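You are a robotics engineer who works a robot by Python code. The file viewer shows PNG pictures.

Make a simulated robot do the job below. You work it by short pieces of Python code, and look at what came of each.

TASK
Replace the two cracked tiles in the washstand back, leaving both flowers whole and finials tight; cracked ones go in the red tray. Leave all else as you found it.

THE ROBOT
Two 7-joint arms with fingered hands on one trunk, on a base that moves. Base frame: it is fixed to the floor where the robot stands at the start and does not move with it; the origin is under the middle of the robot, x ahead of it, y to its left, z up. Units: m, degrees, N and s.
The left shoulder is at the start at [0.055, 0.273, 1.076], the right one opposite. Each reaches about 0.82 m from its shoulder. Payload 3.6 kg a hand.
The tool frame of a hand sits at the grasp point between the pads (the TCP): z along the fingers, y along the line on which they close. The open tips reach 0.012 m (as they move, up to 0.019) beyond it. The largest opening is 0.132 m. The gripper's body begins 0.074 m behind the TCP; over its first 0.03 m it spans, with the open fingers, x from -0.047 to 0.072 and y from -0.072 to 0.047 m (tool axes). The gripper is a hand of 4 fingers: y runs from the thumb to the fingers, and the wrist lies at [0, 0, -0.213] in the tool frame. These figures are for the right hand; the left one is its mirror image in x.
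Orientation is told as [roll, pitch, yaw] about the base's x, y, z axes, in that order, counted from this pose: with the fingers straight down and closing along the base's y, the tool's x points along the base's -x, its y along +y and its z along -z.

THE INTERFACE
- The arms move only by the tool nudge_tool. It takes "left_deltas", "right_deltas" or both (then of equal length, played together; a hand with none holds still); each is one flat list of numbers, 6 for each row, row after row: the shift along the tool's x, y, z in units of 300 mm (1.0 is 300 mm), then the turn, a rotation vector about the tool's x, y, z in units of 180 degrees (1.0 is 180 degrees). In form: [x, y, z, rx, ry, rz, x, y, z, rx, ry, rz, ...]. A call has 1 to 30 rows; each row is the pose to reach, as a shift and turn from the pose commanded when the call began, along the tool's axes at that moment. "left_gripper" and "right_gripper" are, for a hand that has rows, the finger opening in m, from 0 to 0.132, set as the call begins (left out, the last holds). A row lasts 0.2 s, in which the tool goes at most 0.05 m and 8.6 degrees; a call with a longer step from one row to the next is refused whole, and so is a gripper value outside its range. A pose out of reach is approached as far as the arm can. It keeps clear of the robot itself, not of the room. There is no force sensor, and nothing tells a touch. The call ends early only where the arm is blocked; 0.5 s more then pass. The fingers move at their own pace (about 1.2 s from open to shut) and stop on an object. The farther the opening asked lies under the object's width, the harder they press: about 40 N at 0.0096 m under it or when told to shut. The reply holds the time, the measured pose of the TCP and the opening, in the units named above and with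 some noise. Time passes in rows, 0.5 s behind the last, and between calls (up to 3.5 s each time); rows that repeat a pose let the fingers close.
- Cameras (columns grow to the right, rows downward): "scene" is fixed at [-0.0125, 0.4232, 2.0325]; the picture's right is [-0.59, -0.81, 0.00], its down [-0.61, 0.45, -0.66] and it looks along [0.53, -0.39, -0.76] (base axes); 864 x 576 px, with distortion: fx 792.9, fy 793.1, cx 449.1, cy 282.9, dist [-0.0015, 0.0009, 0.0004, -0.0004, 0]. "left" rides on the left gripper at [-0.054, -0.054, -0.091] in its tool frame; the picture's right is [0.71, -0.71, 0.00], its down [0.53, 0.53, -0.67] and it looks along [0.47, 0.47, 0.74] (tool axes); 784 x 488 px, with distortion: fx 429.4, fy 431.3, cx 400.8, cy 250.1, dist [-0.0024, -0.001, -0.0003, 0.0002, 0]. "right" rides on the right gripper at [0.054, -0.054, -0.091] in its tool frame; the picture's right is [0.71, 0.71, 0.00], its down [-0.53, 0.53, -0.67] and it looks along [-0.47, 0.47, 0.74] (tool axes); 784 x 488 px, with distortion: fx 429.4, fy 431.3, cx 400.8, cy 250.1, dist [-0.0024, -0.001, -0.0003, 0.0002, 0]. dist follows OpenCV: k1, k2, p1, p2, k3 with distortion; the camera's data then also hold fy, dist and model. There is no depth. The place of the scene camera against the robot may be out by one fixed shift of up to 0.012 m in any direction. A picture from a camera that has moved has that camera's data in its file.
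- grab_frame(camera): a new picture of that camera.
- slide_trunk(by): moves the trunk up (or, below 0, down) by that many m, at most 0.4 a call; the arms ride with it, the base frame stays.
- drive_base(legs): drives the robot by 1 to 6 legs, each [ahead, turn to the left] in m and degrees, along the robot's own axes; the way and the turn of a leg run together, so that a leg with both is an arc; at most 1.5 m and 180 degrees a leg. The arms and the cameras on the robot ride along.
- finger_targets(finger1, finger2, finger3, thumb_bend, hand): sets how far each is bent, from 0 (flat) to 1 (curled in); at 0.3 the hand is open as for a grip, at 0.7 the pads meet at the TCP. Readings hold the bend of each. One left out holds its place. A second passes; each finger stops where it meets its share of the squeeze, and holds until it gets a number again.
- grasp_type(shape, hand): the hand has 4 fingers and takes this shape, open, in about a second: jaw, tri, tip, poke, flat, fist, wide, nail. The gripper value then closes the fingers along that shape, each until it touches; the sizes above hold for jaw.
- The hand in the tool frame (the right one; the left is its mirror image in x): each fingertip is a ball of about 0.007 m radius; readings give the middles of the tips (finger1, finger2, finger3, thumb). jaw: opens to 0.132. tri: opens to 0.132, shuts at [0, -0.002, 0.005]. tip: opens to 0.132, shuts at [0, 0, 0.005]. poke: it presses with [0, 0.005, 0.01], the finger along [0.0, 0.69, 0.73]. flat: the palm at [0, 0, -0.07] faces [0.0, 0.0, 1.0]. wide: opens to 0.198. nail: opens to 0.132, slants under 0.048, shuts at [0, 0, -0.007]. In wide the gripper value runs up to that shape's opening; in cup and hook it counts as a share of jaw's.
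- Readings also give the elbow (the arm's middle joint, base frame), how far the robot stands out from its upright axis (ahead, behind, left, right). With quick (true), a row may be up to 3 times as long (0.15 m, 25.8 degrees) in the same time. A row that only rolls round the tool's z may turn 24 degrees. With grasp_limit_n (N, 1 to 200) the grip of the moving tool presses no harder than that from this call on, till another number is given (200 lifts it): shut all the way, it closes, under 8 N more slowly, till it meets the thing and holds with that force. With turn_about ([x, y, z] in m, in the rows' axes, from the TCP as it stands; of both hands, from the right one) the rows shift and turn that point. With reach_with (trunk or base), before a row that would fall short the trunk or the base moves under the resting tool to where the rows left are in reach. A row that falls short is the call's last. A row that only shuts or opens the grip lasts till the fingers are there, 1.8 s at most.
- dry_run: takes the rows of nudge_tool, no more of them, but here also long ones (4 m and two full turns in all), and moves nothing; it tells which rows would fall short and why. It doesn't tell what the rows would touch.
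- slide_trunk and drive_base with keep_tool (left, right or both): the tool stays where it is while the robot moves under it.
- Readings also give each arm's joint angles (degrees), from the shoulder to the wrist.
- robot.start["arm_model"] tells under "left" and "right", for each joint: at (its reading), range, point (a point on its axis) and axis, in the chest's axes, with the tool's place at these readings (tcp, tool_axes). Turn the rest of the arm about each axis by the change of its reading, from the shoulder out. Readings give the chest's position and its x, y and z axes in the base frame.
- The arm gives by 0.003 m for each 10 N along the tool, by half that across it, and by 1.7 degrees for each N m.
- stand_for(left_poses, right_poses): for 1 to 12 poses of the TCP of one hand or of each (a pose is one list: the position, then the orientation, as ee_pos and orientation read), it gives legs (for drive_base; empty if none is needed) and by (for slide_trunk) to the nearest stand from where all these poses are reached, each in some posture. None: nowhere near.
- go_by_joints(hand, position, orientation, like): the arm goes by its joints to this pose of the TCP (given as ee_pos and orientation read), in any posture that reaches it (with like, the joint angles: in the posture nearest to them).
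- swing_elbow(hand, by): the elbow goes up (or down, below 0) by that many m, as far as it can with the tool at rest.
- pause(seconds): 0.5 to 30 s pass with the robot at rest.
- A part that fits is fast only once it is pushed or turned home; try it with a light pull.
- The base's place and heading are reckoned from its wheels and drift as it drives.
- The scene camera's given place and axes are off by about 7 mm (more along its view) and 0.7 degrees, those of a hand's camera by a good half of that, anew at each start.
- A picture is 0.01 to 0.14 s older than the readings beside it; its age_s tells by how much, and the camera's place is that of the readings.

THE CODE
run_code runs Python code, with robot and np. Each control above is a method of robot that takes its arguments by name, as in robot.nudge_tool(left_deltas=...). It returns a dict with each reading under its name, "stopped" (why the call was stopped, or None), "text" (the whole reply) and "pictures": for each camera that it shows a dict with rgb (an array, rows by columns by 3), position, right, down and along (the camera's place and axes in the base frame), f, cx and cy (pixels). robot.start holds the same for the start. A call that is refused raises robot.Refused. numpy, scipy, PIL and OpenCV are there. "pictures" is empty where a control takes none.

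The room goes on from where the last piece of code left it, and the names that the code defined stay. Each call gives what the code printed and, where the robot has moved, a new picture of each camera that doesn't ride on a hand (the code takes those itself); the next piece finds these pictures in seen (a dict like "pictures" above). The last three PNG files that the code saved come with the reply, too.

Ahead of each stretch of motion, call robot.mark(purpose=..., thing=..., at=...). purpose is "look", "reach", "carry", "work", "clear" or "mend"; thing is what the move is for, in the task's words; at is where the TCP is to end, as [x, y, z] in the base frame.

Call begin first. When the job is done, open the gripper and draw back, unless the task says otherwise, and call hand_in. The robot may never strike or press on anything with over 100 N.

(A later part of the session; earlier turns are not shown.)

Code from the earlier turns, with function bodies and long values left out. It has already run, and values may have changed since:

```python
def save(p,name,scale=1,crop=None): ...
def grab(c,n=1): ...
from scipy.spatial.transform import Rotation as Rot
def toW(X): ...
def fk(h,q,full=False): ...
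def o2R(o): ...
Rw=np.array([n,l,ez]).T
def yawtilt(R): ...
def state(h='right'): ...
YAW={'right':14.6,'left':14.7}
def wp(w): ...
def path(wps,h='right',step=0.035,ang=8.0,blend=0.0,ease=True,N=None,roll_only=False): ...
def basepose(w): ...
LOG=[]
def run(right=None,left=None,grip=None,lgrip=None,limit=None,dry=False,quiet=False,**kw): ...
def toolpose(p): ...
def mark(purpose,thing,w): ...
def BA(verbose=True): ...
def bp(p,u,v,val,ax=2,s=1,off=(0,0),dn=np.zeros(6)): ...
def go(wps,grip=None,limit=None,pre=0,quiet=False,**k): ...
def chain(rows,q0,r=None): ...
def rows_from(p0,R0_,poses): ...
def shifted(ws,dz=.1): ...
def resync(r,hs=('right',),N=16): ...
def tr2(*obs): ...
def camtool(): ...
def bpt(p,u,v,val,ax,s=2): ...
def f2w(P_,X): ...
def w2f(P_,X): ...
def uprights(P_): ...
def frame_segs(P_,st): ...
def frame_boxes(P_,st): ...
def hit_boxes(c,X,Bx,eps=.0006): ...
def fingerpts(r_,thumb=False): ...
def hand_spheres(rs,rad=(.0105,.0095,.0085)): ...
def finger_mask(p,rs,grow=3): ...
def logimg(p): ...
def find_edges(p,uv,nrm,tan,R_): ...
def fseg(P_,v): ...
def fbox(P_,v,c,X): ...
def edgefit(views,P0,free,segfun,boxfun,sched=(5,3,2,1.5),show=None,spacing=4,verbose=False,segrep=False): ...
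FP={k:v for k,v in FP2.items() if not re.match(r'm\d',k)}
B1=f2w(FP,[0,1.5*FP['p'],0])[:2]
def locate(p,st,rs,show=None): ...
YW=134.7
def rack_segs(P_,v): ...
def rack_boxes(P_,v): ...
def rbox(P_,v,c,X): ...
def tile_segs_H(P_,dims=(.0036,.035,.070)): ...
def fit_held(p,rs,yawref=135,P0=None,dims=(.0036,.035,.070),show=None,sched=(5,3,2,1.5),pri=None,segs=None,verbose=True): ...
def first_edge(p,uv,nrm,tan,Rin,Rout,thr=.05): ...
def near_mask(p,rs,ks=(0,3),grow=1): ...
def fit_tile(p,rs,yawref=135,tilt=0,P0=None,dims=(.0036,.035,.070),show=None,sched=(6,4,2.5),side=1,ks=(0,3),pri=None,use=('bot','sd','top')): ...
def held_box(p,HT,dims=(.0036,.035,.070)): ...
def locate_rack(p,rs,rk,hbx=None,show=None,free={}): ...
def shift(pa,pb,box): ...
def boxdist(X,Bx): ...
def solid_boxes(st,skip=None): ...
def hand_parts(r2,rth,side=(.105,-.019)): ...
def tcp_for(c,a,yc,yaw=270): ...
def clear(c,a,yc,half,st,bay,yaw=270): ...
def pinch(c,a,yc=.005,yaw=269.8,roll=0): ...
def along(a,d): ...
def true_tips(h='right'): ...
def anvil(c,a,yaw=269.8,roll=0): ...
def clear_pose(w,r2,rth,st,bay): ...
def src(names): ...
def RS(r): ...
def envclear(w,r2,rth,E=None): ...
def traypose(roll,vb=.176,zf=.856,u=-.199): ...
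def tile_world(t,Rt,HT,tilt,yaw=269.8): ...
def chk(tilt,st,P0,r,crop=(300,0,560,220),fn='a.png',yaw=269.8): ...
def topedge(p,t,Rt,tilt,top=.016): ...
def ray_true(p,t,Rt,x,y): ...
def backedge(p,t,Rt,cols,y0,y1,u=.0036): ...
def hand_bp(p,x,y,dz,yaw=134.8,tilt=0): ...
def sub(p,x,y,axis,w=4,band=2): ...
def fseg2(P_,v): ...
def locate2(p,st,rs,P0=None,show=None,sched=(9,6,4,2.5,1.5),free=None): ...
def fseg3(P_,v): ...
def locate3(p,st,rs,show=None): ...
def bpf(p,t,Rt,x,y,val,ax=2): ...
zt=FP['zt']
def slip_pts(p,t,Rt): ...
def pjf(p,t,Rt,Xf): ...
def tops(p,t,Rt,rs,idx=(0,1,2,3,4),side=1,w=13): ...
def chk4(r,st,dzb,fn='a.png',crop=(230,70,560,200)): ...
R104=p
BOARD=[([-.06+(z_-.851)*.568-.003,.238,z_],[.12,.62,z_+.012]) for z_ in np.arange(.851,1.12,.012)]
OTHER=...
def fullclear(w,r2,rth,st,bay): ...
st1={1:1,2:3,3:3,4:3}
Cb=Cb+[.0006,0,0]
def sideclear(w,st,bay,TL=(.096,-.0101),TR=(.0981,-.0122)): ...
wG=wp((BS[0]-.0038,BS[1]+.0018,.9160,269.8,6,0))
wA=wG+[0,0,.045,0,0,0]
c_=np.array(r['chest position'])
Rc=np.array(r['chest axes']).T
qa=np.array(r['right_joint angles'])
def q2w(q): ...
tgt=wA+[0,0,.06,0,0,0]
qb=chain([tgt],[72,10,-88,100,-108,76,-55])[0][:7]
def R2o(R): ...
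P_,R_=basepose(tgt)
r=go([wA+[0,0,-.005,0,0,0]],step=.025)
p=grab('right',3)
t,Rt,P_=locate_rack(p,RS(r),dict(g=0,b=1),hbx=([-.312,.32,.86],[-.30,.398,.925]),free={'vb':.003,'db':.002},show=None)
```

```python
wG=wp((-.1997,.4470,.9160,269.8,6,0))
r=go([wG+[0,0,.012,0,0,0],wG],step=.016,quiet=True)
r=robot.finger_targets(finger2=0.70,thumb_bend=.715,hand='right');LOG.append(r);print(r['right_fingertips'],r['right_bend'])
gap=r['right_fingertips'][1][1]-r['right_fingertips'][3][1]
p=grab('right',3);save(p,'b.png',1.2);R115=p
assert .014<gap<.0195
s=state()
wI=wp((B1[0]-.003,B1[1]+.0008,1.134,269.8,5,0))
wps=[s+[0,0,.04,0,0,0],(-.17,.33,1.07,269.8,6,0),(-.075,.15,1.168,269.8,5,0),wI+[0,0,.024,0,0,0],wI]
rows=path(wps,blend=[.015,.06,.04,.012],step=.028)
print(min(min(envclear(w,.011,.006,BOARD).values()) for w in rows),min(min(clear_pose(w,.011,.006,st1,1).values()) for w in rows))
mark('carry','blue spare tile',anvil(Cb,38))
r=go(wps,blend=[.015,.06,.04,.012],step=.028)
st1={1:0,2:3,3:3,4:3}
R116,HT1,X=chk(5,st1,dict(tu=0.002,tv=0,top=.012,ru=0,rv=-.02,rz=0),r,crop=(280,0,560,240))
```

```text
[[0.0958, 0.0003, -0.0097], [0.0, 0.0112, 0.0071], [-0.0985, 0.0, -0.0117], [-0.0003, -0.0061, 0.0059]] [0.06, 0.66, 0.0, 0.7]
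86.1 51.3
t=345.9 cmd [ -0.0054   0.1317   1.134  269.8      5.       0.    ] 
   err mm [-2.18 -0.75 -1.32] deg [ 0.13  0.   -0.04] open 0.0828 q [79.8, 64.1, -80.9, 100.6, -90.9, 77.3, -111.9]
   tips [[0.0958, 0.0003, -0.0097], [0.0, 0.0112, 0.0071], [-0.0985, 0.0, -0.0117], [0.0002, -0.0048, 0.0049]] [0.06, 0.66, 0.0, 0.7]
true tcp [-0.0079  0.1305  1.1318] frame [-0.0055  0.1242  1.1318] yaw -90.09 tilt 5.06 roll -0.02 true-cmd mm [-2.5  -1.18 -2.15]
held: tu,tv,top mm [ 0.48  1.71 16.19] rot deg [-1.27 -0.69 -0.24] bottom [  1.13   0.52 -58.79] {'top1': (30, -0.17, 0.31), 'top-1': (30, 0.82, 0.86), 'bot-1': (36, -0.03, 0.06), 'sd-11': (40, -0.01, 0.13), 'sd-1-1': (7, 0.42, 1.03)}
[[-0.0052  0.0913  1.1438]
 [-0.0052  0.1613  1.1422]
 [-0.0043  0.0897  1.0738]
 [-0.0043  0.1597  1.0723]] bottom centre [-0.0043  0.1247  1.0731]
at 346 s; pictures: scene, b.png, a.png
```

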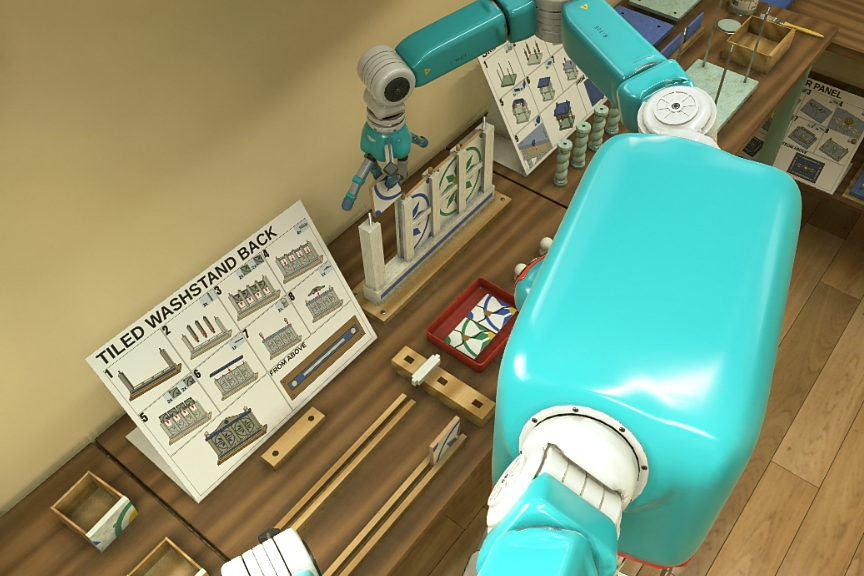

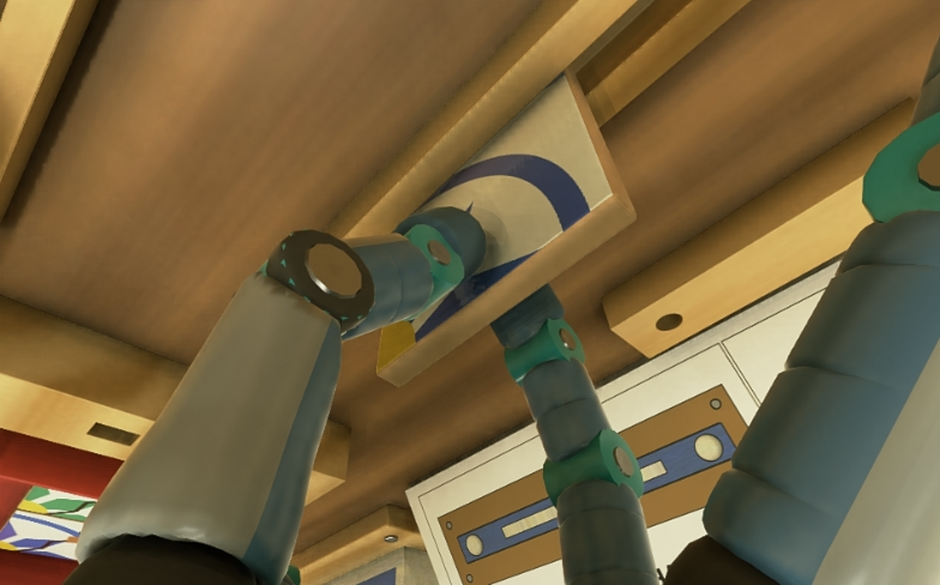

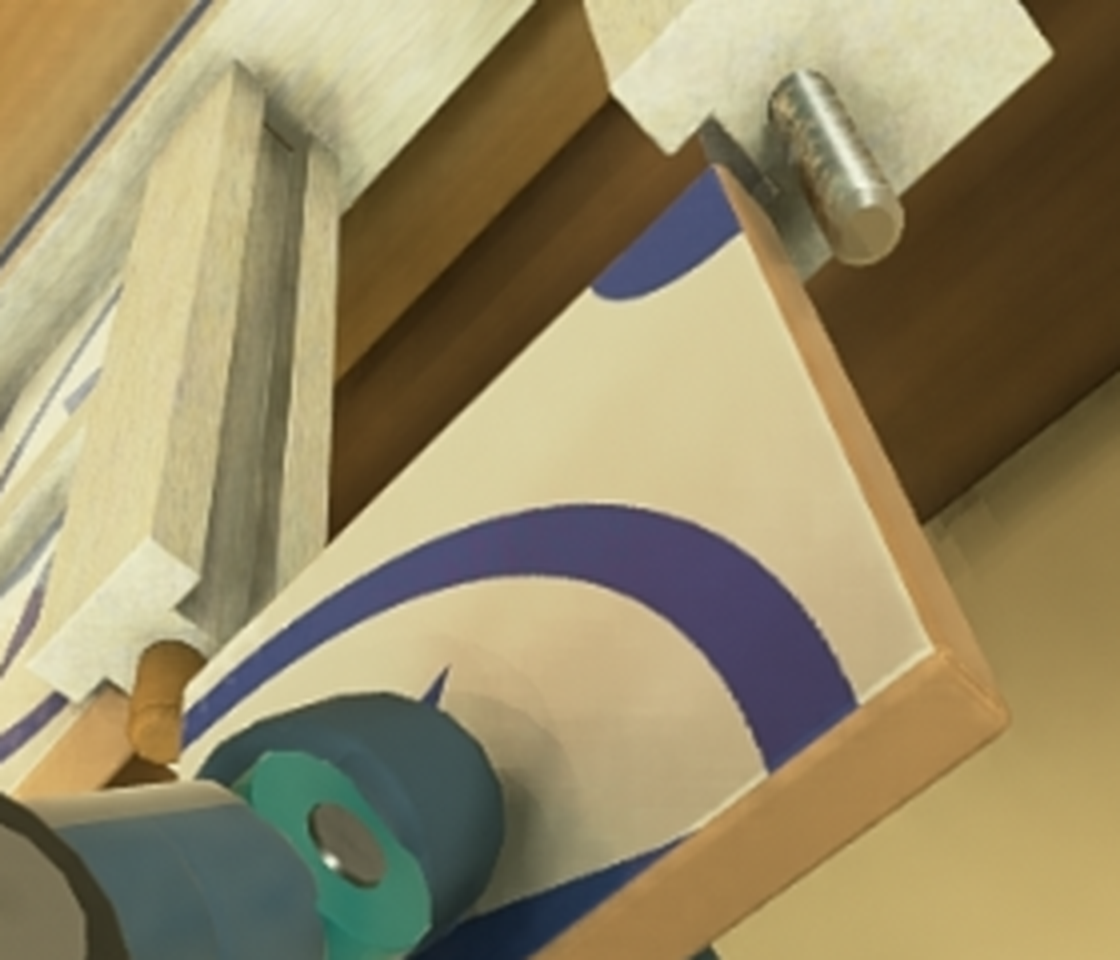

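```python
p=R116;t,Rt=locate3(p,st1,RS(r))
def zb(p,t,Rt,pts,sc,off,z=None): return [bpf(p,t,Rt,off[0]+(x+.5)/sc-.5,off[1]+(y+.5)/sc-.5,z or zt)[:2].round(4).tolist() for x,y in pts]
print('mullion',zb(p,t,Rt,[(148,539),(199,580),(175,608),(29,667)],4,(280,0)))
print('post',zb(p,t,Rt,[(610,92),(668,155),(710,117),(1052,52)],4,(280,0)))
for tp in (.0105,.0133,.016):
    H_,b_=fit_tile(p,RS(r),yawref=269.8,tilt=5,P0=dict(HT1,top=tp),side=-1,ks=(1,3),pri=[.003,.003,.0001,.03,.05,.03]);print(tile_world(t,Rt,H_,5)[2:].round(4))
```

```text
tcp frame [-0.0056  0.1243  1.1323] yaw -90.03 tilt 4.98 roll -0.05 true-cmd [-2.6 -1.1 -1.7]
mullion [[-0.0152, 0.0938], [-0.0084, 0.0936], [-0.0081, 0.0892], [-0.015, 0.0726]]
post [[-0.0128, 0.1554], [-0.0052, 0.1555], [-0.0049, 0.1602], [0.0123, 0.1843]]
held: tu,tv,top mm [-1.43  2.21 10.44] rot deg [-2.37 -4.64 -0.38] bottom [  3.38  -0.26 -64.32] {'top1': (21, 0.27, 0.45), 'top-1': (11, -1.3, 1.3), 'bot-1': (37, 0.0, 0.13), 'sd-11': (40, 0.01, 0.16), 'sd-1-1': (8, 1.39, 1.75)}
[[-0.0023  0.089   1.0694]
 [-0.0021  0.159   1.0665]]
held: tu,tv,top mm [ 2.44  1.23 13.35] rot deg [-1.03  0.21 -0.07] bottom [  2.23   0.21 -61.64] {'top1': (30, -0.85, 0.85), 'top-1': (32, 0.71, 0.94), 'bot-1': (37, -0.05, 0.1), 'sd-11': (40, -0.01, 0.13), 'sd-1-1': (3, 0.16, 0.16)}
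[[-0.0032  0.0895  1.0713]
 [-0.0035  0.1595  1.07  ]]
held: tu,tv,top mm [ 0.59  1.7  16.02] rot deg [-1.28 -0.66 -0.19] bottom [  1.2    0.49 -58.97] {'top1': (30, -0.22, 0.37), 'top-1': (31, 0.92, 0.95), 'bot-1': (36, -0.04, 0.08), 'sd-11': (40, 0.0, 0.14), 'sd-1-1': (5, 0.26, 1.15)}
[[-0.0044  0.0898  1.0741]
 [-0.0045  0.1597  1.0725]]
at 346 s; pictures: none, as the robot has not moved
```

```python
w=wp((-.0046,.1309,1.1235,266.9,5,.8))
r=run(path([w],step=.006)+[w])
p=grab('right',4);save(p,'a.png',4,(280,0,560,240));R117=p
t,Rt=locate3(p,st1,RS(r))
H_,b_=fit_tile(p,RS(r),yawref=269.8,tilt=5,P0=dict(tu=.0024,tv=.0012,top=.0133,ru=-.018,rv=.004,rz=0),side=-1,ks=(1,3),pri=[.003,.003,.0001,.03,.05,.03]);print(tile_world(t,Rt,H_,5).round(4))
```

```text
t=346.9 cmd [ -0.0046   0.1309   1.1235 266.9      5.       0.8   ] 
   err mm [-0.01  0.1  -2.67] deg [-0.14 -0.1  -0.04] open 0.0828 q [78.5, 63.7, -81.0, 99.7, -91.4, 75.7, -109.5]
   tips [[0.0958, 0.0003, -0.0097], [0.0, 0.0112, 0.0071], [-0.0985, 0.0, -0.0117], [0.0002, -0.0048, 0.0049]] [0.06, 0.66, 0.0, 0.7]
tcp frame [-0.0021  0.1244  1.1206] yaw -93.23 tilt 4.90 roll 0.74 true-cmd [ 0.2 -0.3 -2.9]
held: tu,tv,top mm [ 2.59  1.23 13.25] rot deg [-1.22  0.24  0.12] bottom [  2.36   0.03 -61.74] {'top1': (31, -0.57, 0.57), 'top-1': (32, 0.96, 0.96), 'bot-1': (36, -0.08, 0.14), 'sd-11': (40, 0.01, 0.14), 'sd-1-1': (10, 2.31, 2.31)}
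[[-0.001   0.0907  1.129 ]
 [ 0.0023  0.1606  1.1287]
 [-0.0015  0.0904  1.059 ]
 [ 0.0019  0.1603  1.0587]]
at 347 s; pictures: scene, a.png
```

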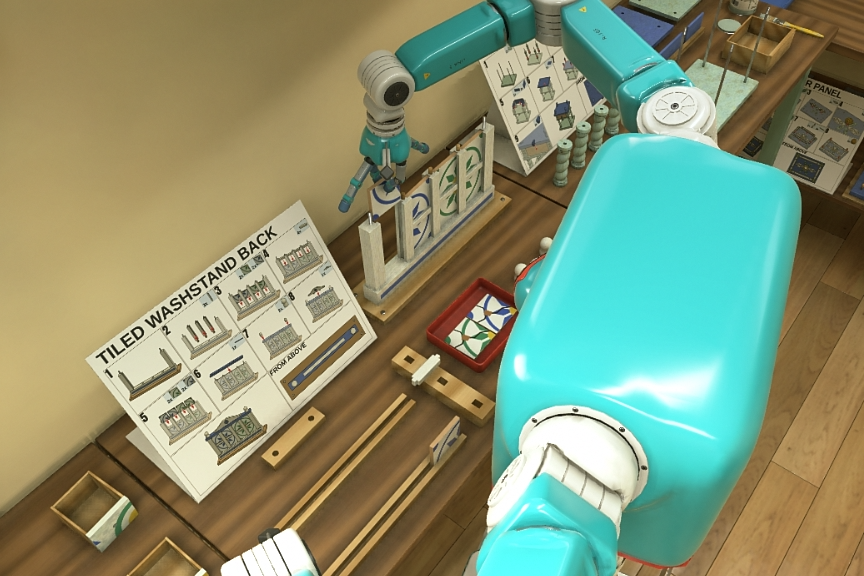

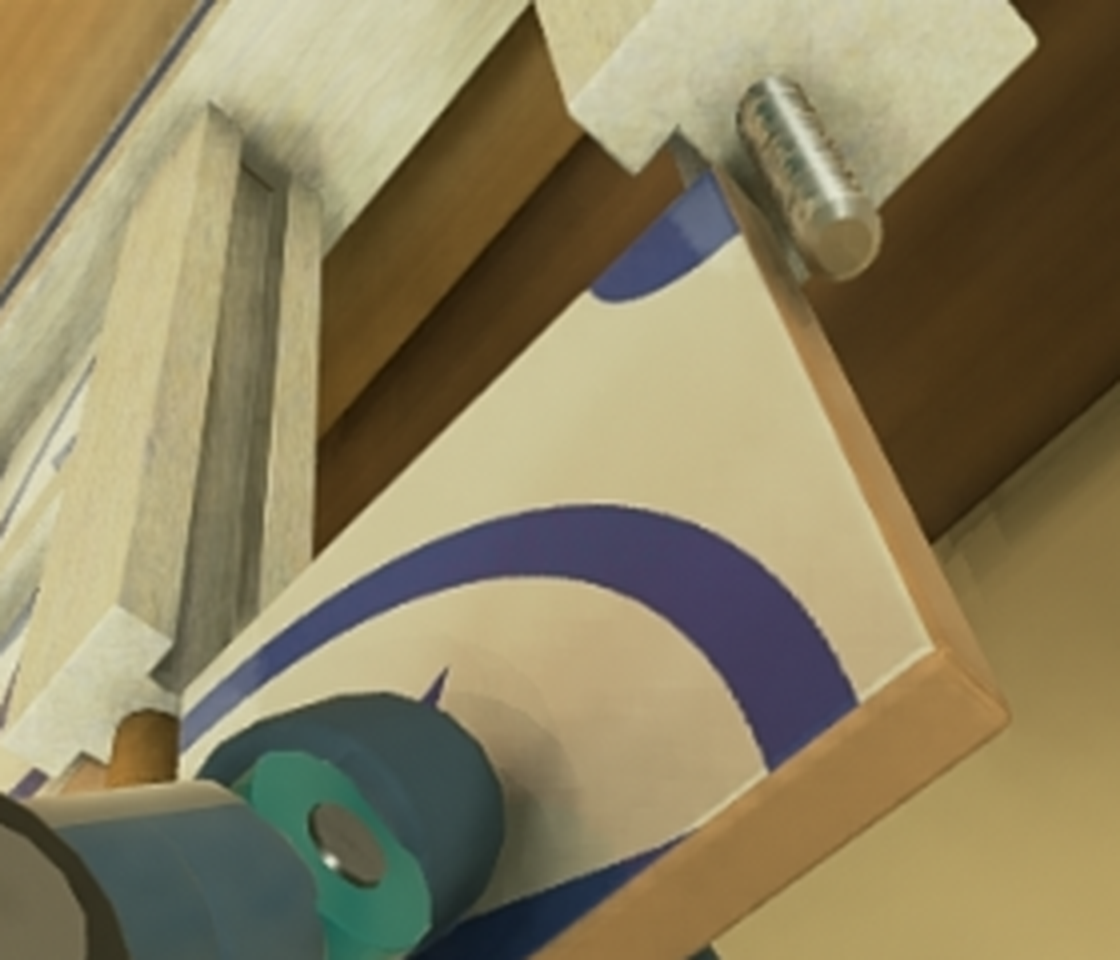

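```python
print(zb(p,t,Rt,[(714,171),(181,692)],4,(280,0),1.0588),zb(p,t,Rt,[(677,128),(149,672)],4,(280,0)))
w=state()+[-.0018,-.0006,0,0,0,0]
r=run([w,w,w])
p=grab('right',4);save(p,'a.png',4,(280,0,560,240));R118=p
t,Rt=locate3(p,st1,RS(r));print(tile_world(t,Rt,H_,5).round(4)[2:])
```

```text
[[-0.001, 0.1604], [-0.0051, 0.0913]] [[-0.005, 0.1604], [-0.0082, 0.0899]]
t=347.6 cmd [ -0.0064   0.1303   1.1235 266.9      5.       0.8   ] 
   err mm [-0.32  0.28 -1.49] deg [-0.08 -0.05  0.03] open 0.0828 q [78.5, 64.0, -81.0, 100.4, -91.5, 75.7, -109.2]
   tips [[0.0958, 0.0003, -0.0097], [0.0, 0.0112, 0.0071], [-0.0985, 0.0, -0.0117], [0.0002, -0.0048, 0.0049]] [0.06, 0.66, 0.0, 0.7]
tcp frame [-0.0048  0.124   1.1213] yaw -93.14 tilt 4.94 roll 0.81 true-cmd [-0.8 -0.1 -2.2]
[[-0.0041  0.0901  1.0596]
 [-0.0009  0.16    1.0594]]
at 348 s; pictures: scene, a.png
```

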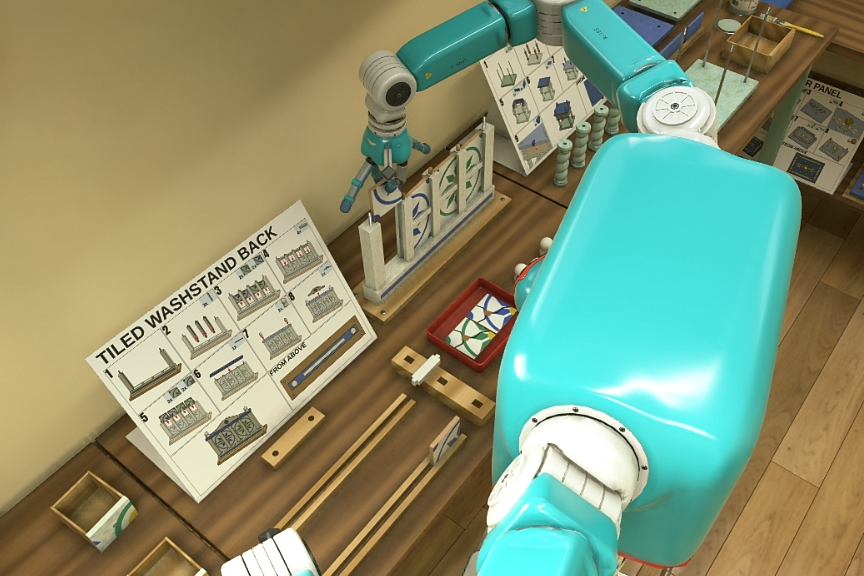

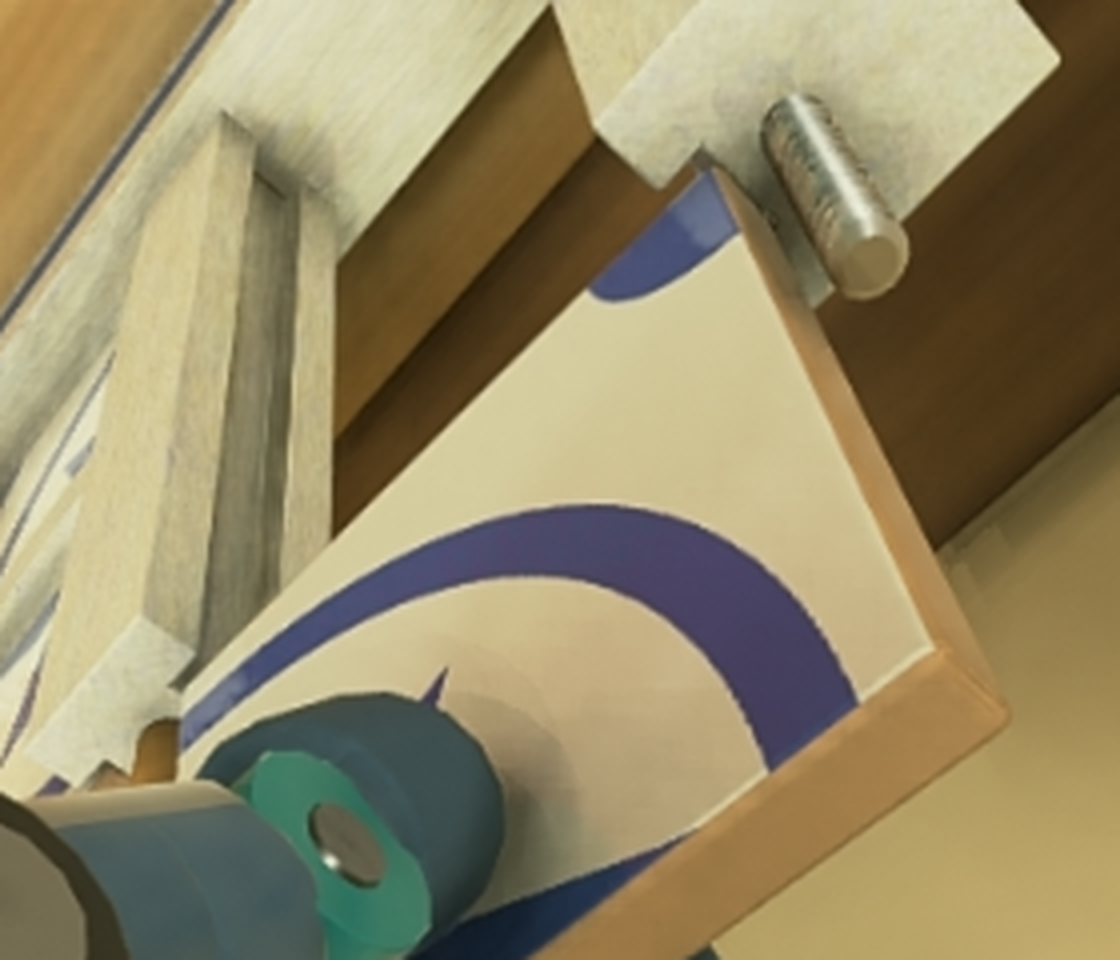

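```python
mark('work','blue spare tile',anvil(Cb,38))
s=state()+[.0001,-.0003,0,.4,0,0]
r=run([s+[0,0,-dz,0,0,0] for dz in (.0005,.002,.0035,.0055,.008)])
p=grab('right',4);save(p,'a.png',4,(280,0,560,240));R119=p
t,Rt=locate3(p,st1,RS(r));print(tile_world(t,Rt,H_,5).round(4)[2:])
```

```text
t=349.0 cmd [ -0.0063   0.13     1.1155 267.3      5.       0.8   ] 
   err mm [-0.67 -1.75 -1.1 ] deg [ 0.01 -0.09 -0.06] open 0.0828 q [77.7, 63.8, -81.2, 100.1, -92.1, 74.9, -109.9]
   tips [[0.0958, 0.0003, -0.0097], [0.0, 0.0112, 0.0071], [-0.0985, 0.0, -0.0117], [0.0002, -0.0048, 0.0049]] [0.06, 0.66, 0.0, 0.7]
tcp frame [-0.0042  0.1226  1.1137] yaw -92.67 tilt 4.89 roll 0.74 true-cmd [-0.3 -1.1 -1.8]
[[-0.0033  0.0886  1.0522]
 [-0.0007  0.1586  1.0518]]
at 349 s; pictures: scene, a.png
```

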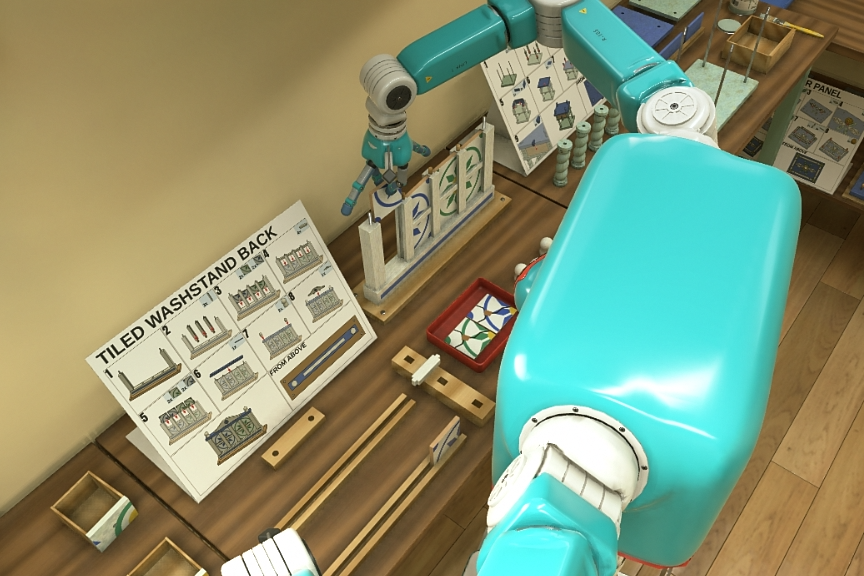

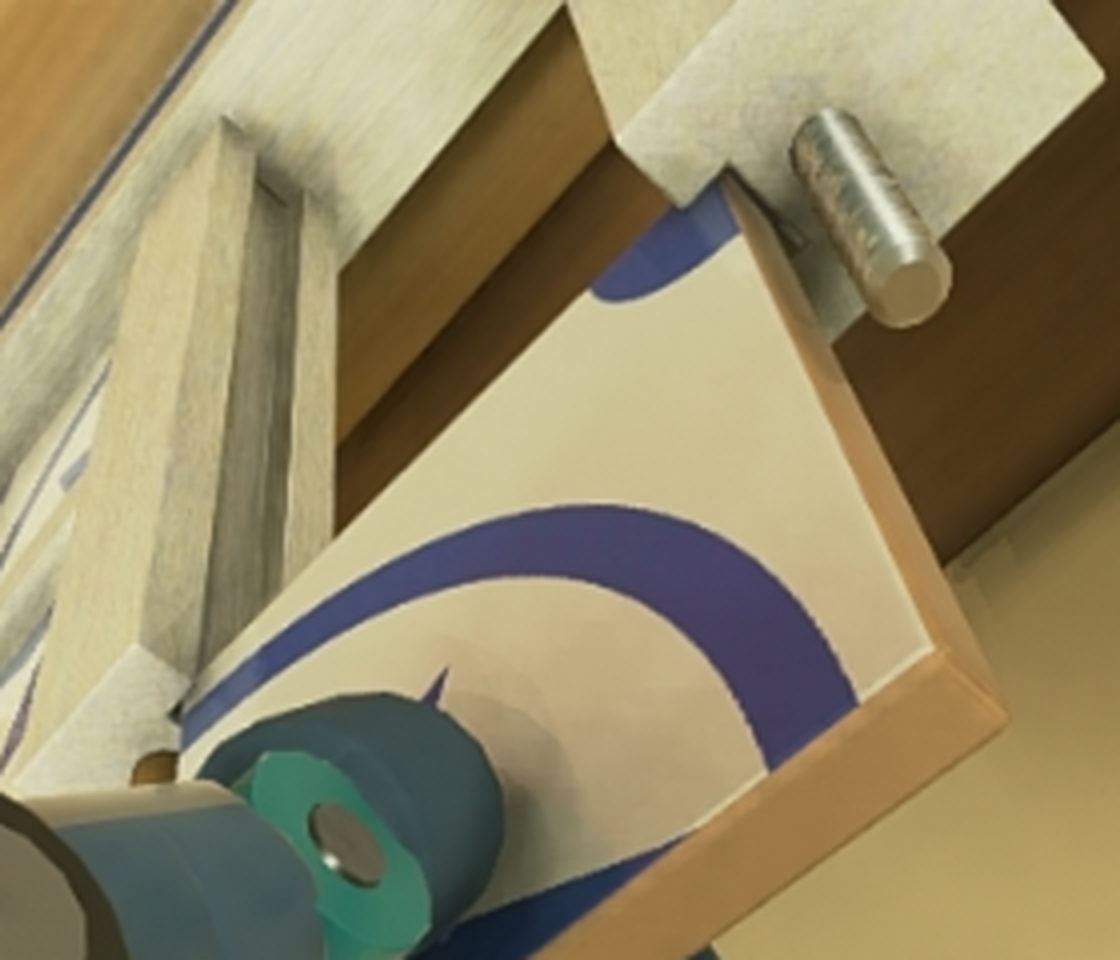

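```python
Ce=Cb+[0,-.0009,0]
wps=[anvil(Ce+[du,0,dz],a,yaw=yw,roll=ro) for dz,a,du,yw,ro in [(.14,6,.0008,268,.6),(.122,12,.0008,268.5,.4),(.10,19,.0005,268,.2),(.085,22,.0003,267.5,0),(.07,24,0,267.5,0),(.055,26,0,267.5,0),(.04,31,0,267.5,0),(.025,36,0,267.5,0),(.012,38,0,267.5,0),(.004,38,0,267.5,0)]]
r=go(wps,step=.011,ang=3)
p=grab('right',3);save(p,'a.png',1.5);R120=p
t,Rt=locate(p,{1:1,2:3,3:3,4:3},RS(r))
for k_ in (1,3): print(k_,w2f(FP,t+Rt@np.array(r['right_fingertips'][k_])))
print(backedge(p,t,Rt,[385,395,405],270,315).tolist(),backedge(p,t,Rt,[482,490,498],198,240).tolist())
```

```text
t=352.9 cmd [ -0.0097   0.1309   0.965  267.5     38.       0.    ] 
   err mm [ 2.44 -0.53 -0.37] deg [0.28 0.22 0.05] open 0.0836 q [59.0, 55.5, -92.8, 109.6, -158.3, 67.1, -70.5]
   tips [[0.0958, 0.0003, -0.0097], [-0.0011, 0.0091, 0.0067], [-0.0985, 0.0, -0.0117], [-0.0002, -0.0129, 0.0063]] [0.06, 0.67, 0.0, 0.68]
true tcp [-0.0069  0.1299  0.9646] frame [-0.0045  0.1237  0.9646] yaw -92.22 tilt 38.22 roll 0.13 true-cmd mm [ 2.8  -0.97 -0.39]
1 [0.0067 0.1222 0.965 ]
3 [-0.0108  0.124   0.9517]
[[0.1045, 0.9766], [0.1088, 0.9767], [0.113, 0.9767]] [[0.1411, 0.9772], [0.1437, 0.9772], [0.1462, 0.9772]]
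at 353 s; pictures: scene, a.png
```

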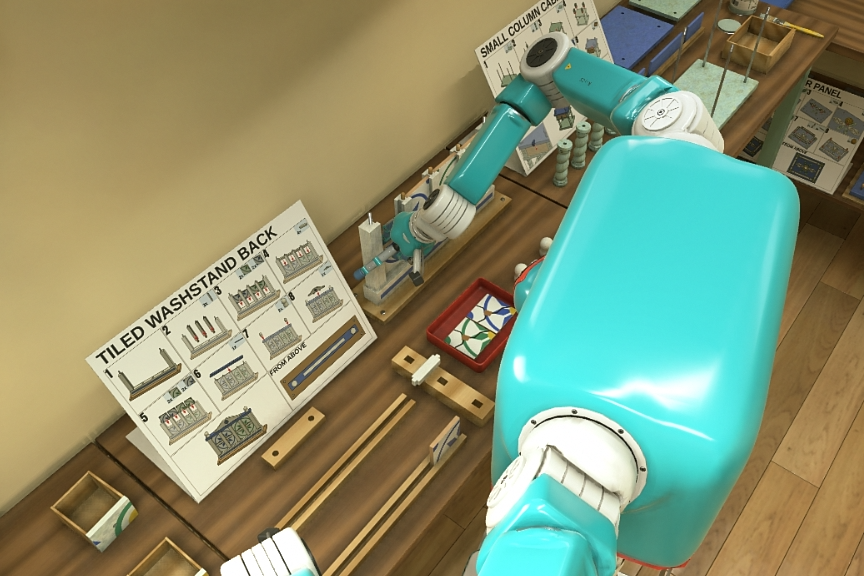

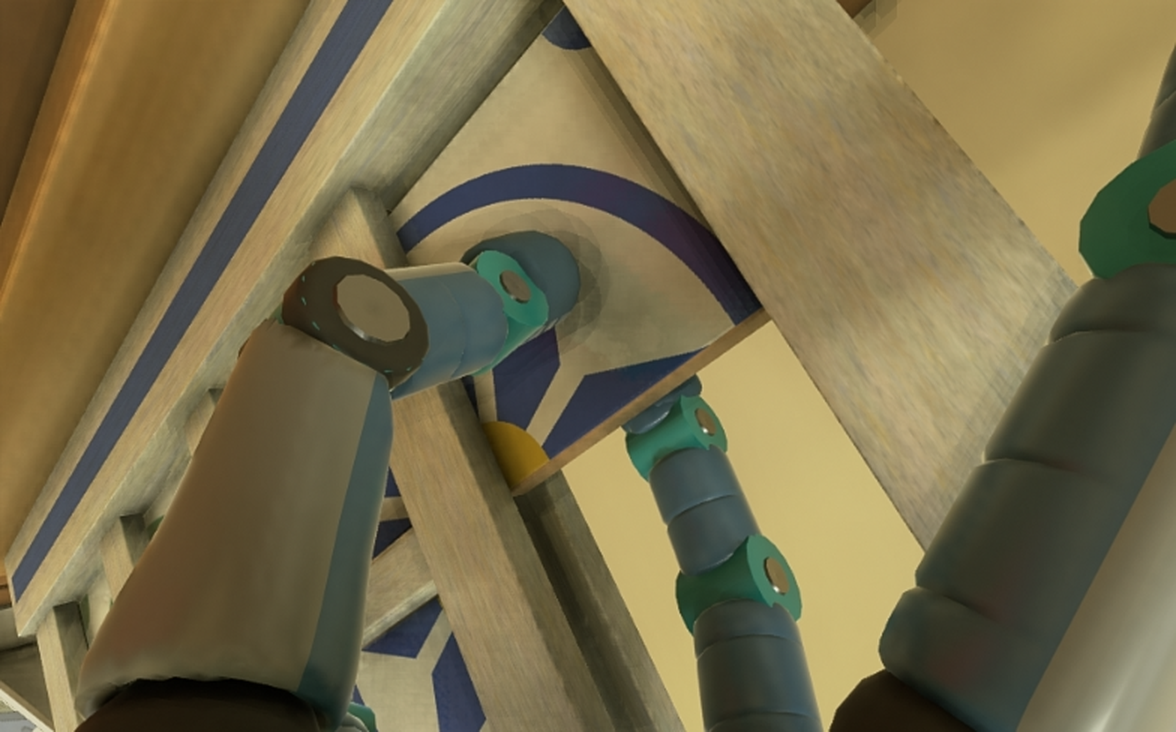

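```python
s=state()
r=run([s+[-.0015,0,-.001,0,0,0],s+[-.002,0,-.003,0,0,0],s+[-.002,0,-.0048,0,0,0],s+[-.002,0,-.0048,0,0,0]])
p=grab('right',3);t,Rt=locate(p,{1:1,2:3,3:3,4:3},RS(r))
print(backedge(p,t,Rt,[385,395,405],270,315).tolist(),backedge(p,t,Rt,[482,490,498],198,240).tolist())
mark('clear','blue spare tile',(-.09,.14,1.0))
r=robot.finger_targets(finger2=0.58,thumb_bend=.63,hand='right');LOG.append(r)
p=grab('right',3);save(p,'a.png',1.5);R121=p;t,Rt=locate(p,{1:1,2:3,3:3,4:3},RS(r))
print(backedge(p,t,Rt,[385,395,405],270,315).tolist(),backedge(p,t,Rt,[482,490,498],198,240).tolist())
```

```text
t=354.5 cmd [ -0.0117   0.1309   0.9602 267.5     38.       0.    ] 
   err mm [ 0.69 -1.52 -0.93] deg [ 0.25 -0.1   0.05] open 0.0819 q [58.4, 55.1, -93.0, 109.4, -158.7, 66.9, -70.2]
   tips [[0.0958, 0.0003, -0.0097], [-0.0005, 0.0164, 0.0097], [-0.0985, 0.0, -0.0117], [0.0002, -0.0005, 0.0014]] [0.06, 0.62, 0.0, 0.72]
true tcp [-0.011   0.1297  0.9589] frame [-0.0086  0.1235  0.9589] yaw -92.20 tilt 37.72 roll 0.08 true-cmd mm [ 0.7  -1.11 -1.34]
Traceback (most recent call last):
  File "code166", line 4, in <module>
    print(backedge(p,t,Rt,[385,395,405],270,315).tolist(),backedge(p,t,Rt,[482,490,498],198,240).tolist())
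          ~~~~~~~~^^^^^^^^^^^^^^^^^^^^^^^^^^^^^^
  File "code102", line 7, in backedge
    d=np.diff(g[y0:y1,x]);i=int(np.argmax(d));y=y0+i+.5+.5*(d[i-1]-d[i+1])/(d[i-1]-2*d[i]+d[i+1])
                                                                   ~^^^^^
IndexError: index 44 is out of bounds for axis 0 with size 44
at 355 s; pictures: scene
```

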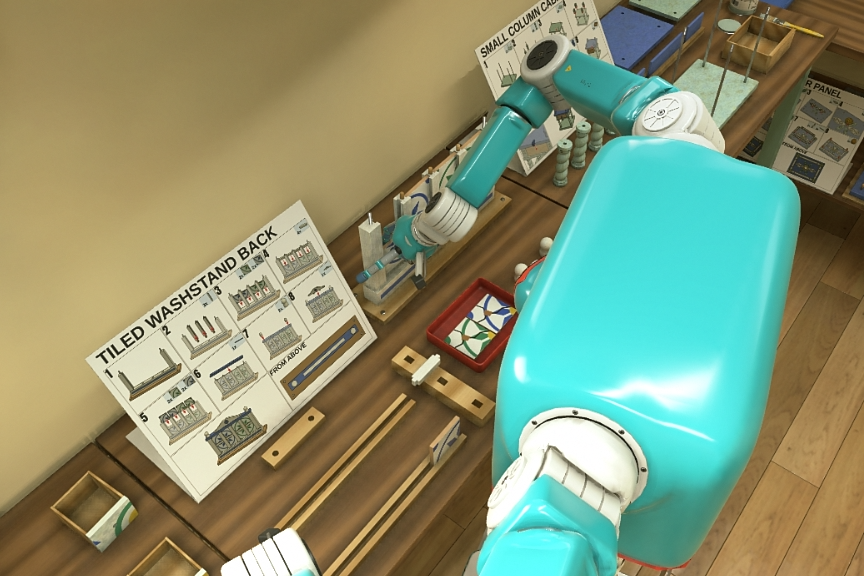

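```python
save(p,'a.png',1.5)
print(backedge(p,t,Rt,[385,395,405],280,340).tolist(),backedge(p,t,Rt,[490,498,506],205,255).tolist())
for k_ in (1,3): print(k_,w2f(FP,t+Rt@np.array(r['right_fingertips'][k_])))
```

```text
[[0.0998, 0.9723], [0.1025, 0.975], [0.1069, 0.975]] [[0.1389, 0.9752], [0.1416, 0.9752], [0.1441, 0.9752]]
1 [0.0102 0.1224 0.9612]
3 [-0.0082  0.1237  0.9575]
at 355 s; pictures: a.png
```

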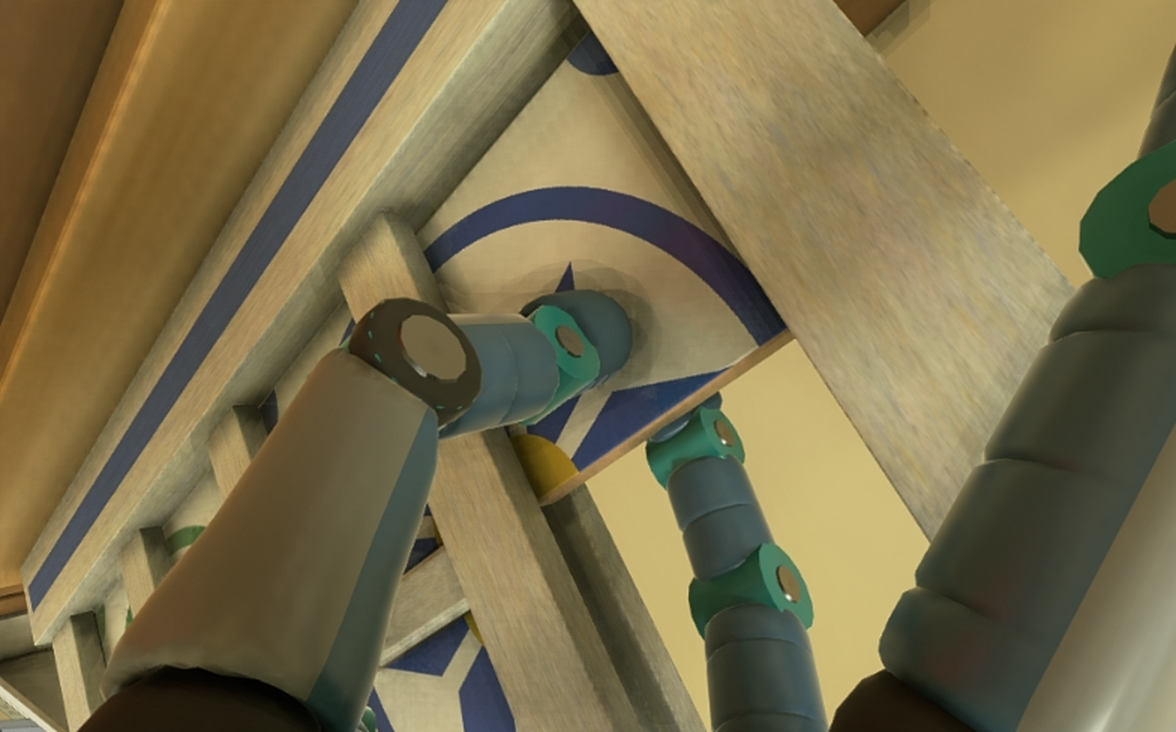

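```python
mark('clear','blue spare tile',(-.09,.14,1.0))
r=robot.finger_targets(finger2=0.57,thumb_bend=.63,hand='right');LOG.append(r);print(r['right_fingertips'])
p=grab('right',3);save(p,'a.png',1.5);R121=p;t,Rt=locate(p,{1:1,2:3,3:3,4:3},RS(r))
try: print(backedge(p,t,Rt,[385,395,405],275,335).tolist(),backedge(p,t,Rt,[490,498,506],195,250).tolist())
except Exception as e_: print(e_)
```

```text
[[0.0958, 0.0003, -0.0097], [-0.0005, 0.0294, 0.0056], [-0.0985, 0.0, -0.0117], [-0.0002, -0.0188, 0.0052]]
true tcp [-0.0107  0.1297  0.9594] frame [-0.0083  0.1235  0.9594] yaw -92.18 tilt 37.84 roll 0.06 true-cmd mm [ 0.99 -1.11 -0.83]
[[0.1031, 0.968], [0.1076, 0.9681], [0.112, 0.968]] [[0.1459, 0.9653], [0.1449, 0.9707], [0.1475, 0.9708]]
at 356 s; pictures: scene, a.png
```

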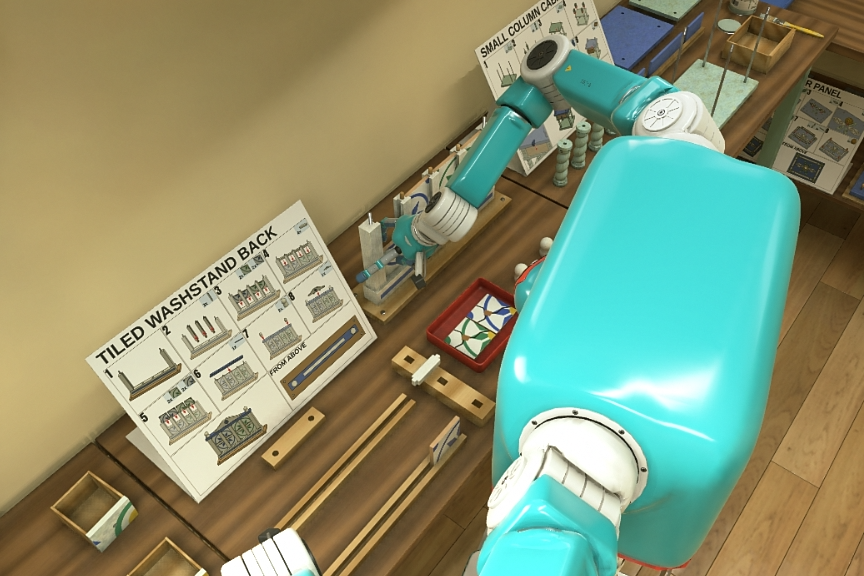

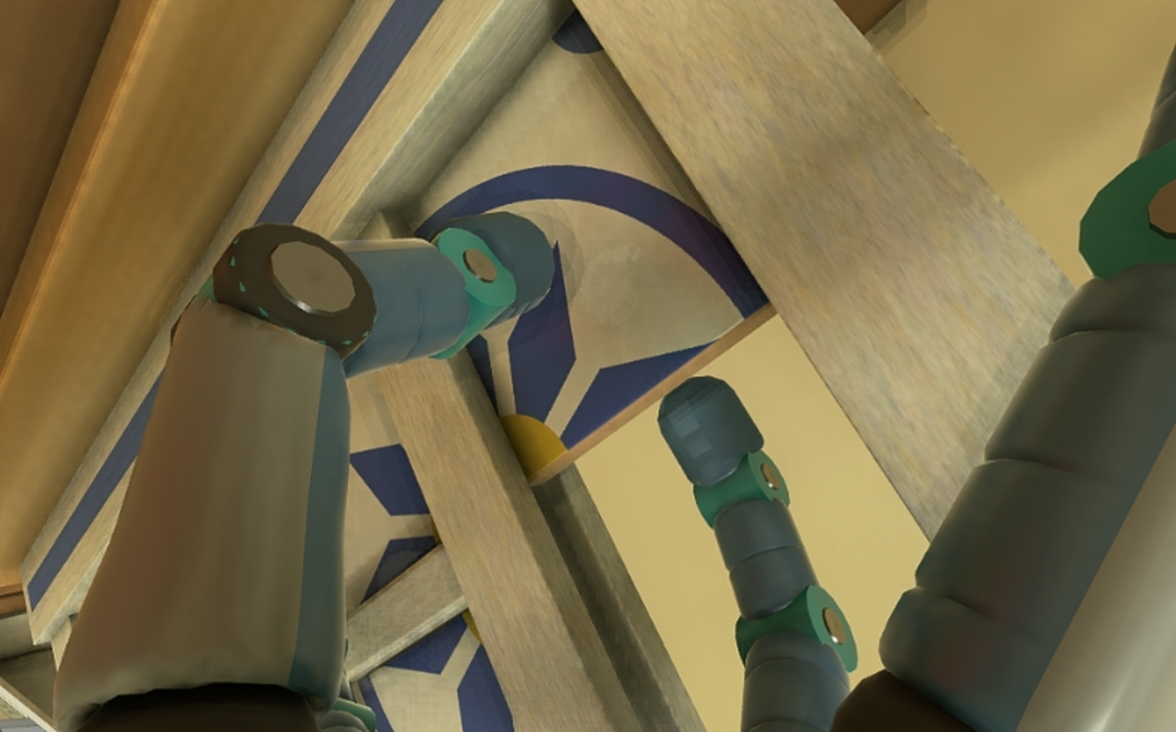

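```python
s=state()
rows=path([s+np.r_[along(38,.04),0,0,0],(-.085,.135,1.0,262,32,0),(-.15,.19,1.01,210,12,0),(-.191,.263,.955,142,0,0),(-.191,.263,.93,YW,0,0)],blend=[.015,.02,.05,.015],step=.025)
run(rows,dry=True);print(len(rows),[fullclear(w,.03,.019,{1:1,2:3,3:3,4:3},1)[1::2] for w in rows[:12]])
r=run(rows[:5],quiet=True)
p=grab('right',3);save(p,'b.png',1.2);R122=p
mark('reach','slip of bay 1',(-.191,.263,.895))
r=run(rows[5:],grip=.05)
p=grab('right',4);save(p,'a.png',4,(260,110,530,240));R123=p
```

```text
21 every row is in reach
21 [(11.3, 22.1), (19.5, 45.5), (24.6, 67.2), (39.7, 84.0), (49.8, 88.6), (57.5, 88.8), (66.3, 87.9), (71.2, 86.6), (68.3, 84.3), (64.8, 81.4), (61.1, 78.3), (57.7, 75.5)]
t=360.7 cmd [ -0.191   0.263   0.93  134.7    -0.      0.   ] 
   err mm [ 0.49 -1.45 -2.32] deg [-0.01 -0.06 -0.07] open 0.0499 q [37.9, 27.6, -61.6, 105.0, -133.8, 94.8, 42.4]
   tips [[0.0316, 0.0, 0.005], [0.0005, 0.0319, 0.0055], [-0.0315, 0.0002, 0.0048], [0.0, -0.031, 0.0053]] [0.55, 0.55, 0.55, 0.55]
at 361 s; pictures: scene, b.png, a.png
```

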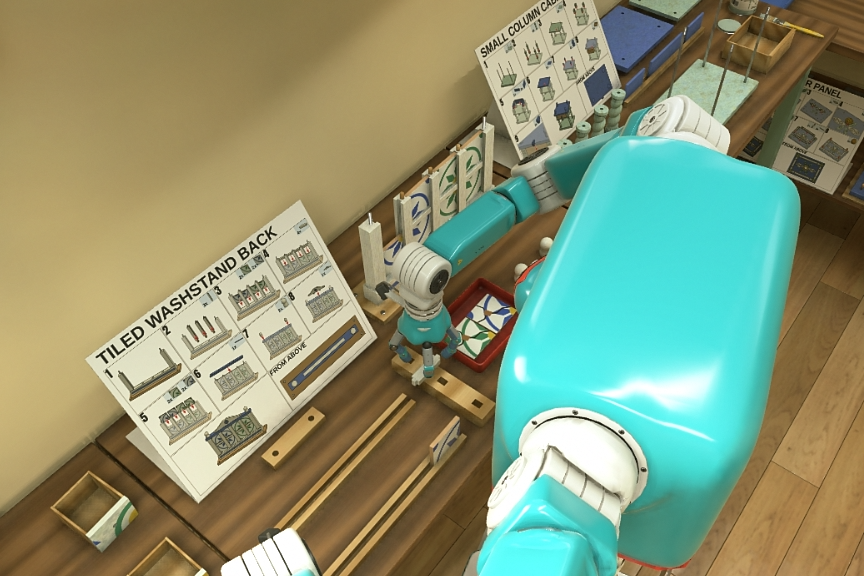

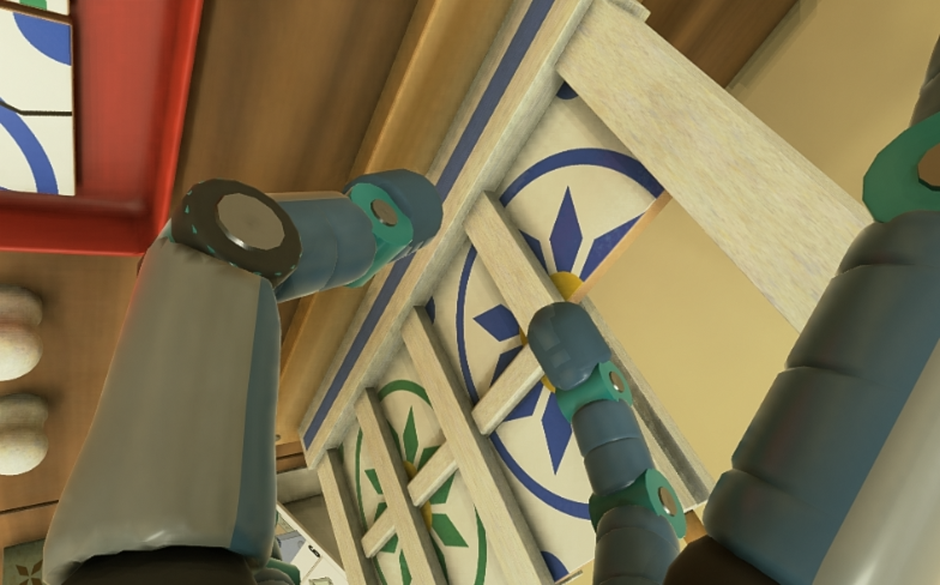

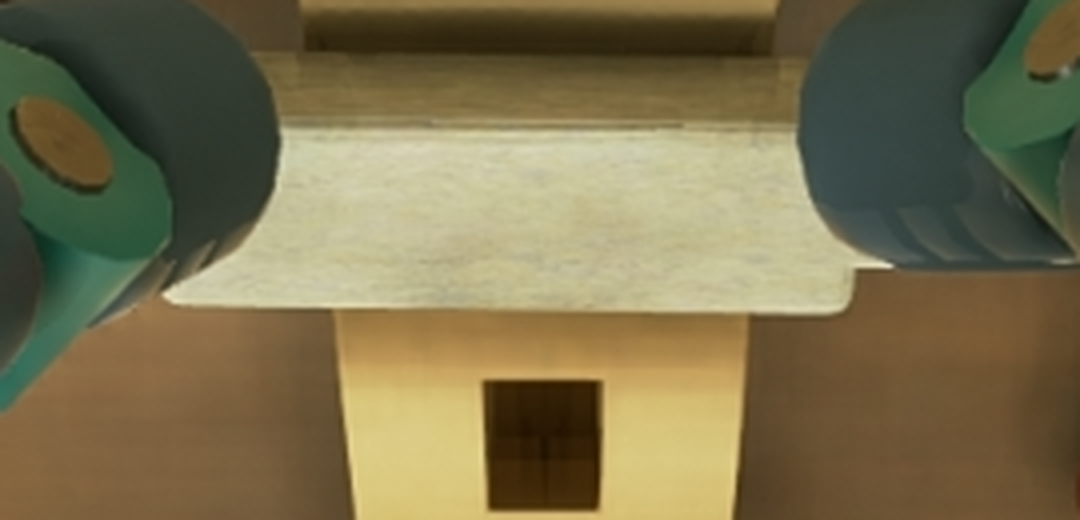

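```python
print(toW(r['right_elbow']))
for r_ in LOG[-14:]: print(r_['time_s'],toW(r_['right_elbow']).round(3),toW(r_['right_ee_pos']).round(3))
p=R123
for z_ in (.8925,.8945):
    Q=[bp(p,260+(x+.5)/4-.5,110+(y+.5)/4-.5,z_) for x,y in ((200,305),(820,314),(855,280),(300,124),(780,128))];print(np.round(Q,4).tolist(),bp(p,260+540/4-.4,110+55/4-.4,z_-.0126).round(4))
Q=[bp(R104,x,y,.8935,s=1.2) for x,y in ((307,276),(618,281),(340,304),(585,308))];print(np.round(Q,4).tolist(),toW(toolpose(R104)[0]),toW(toolpose(p)[0]))
```

```text
[-0.2267 -0.0221  1.1407]
335.0 [-0.213 -0.184  1.398] [-0.198  0.053  0.955]
337.9 [-0.173  0.174  1.308] [-0.201  0.448  1.021]
339.1 [-0.185  0.18   1.274] [-0.2    0.451  0.956]
340.2 [-0.199  0.184  1.248] [-0.201  0.447  0.917]
341.5 [-0.198  0.183  1.248] [-0.201  0.447  0.917]
345.9 [-0.163 -0.119  1.398] [-0.007  0.132  1.134]
346.9 [-0.164 -0.118  1.391] [-0.003  0.132  1.123]
347.6 [-0.164 -0.12   1.393] [-0.007  0.131  1.122]
349.0 [-0.164 -0.122  1.392] [-0.005  0.131  1.117]
352.9 [-0.172 -0.12   1.28 ] [-0.007  0.13   0.966]
354.5 [-0.176 -0.117  1.28 ] [-0.012  0.131  0.961]
355.5 [-0.176 -0.117  1.28 ] [-0.012  0.131  0.961]
357.1 [-0.179 -0.129  1.284] [-0.095  0.145  1.001]
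360.7 [-0.227 -0.022  1.141] [-0.191  0.262  0.93 ]
[[-0.1992, 0.2909, 0.8925], [-0.2003, 0.2381, 0.8925], [-0.1969, 0.2355, 0.8925], [-0.1824, 0.2806, 0.8925], [-0.1829, 0.2429, 0.8925]] [-0.1829  0.2619  0.8799]
[[-0.1979, 0.2904, 0.8945], [-0.199, 0.2384, 0.8945], [-0.1956, 0.2358, 0.8945], [-0.1814, 0.2803, 0.8945], [-0.1818, 0.2432, 0.8945]] [-0.1819  0.2619  0.8819]
[[-0.1922, 0.3003, 0.8935], [-0.1938, 0.2301, 0.8935], [-0.2007, 0.2944, 0.8935], [-0.2021, 0.2365, 0.8935]] [-0.1918  0.2627  0.8953] [-0.1905  0.2616  0.9277]
at 361 s; pictures: none, as the robot has not moved
```

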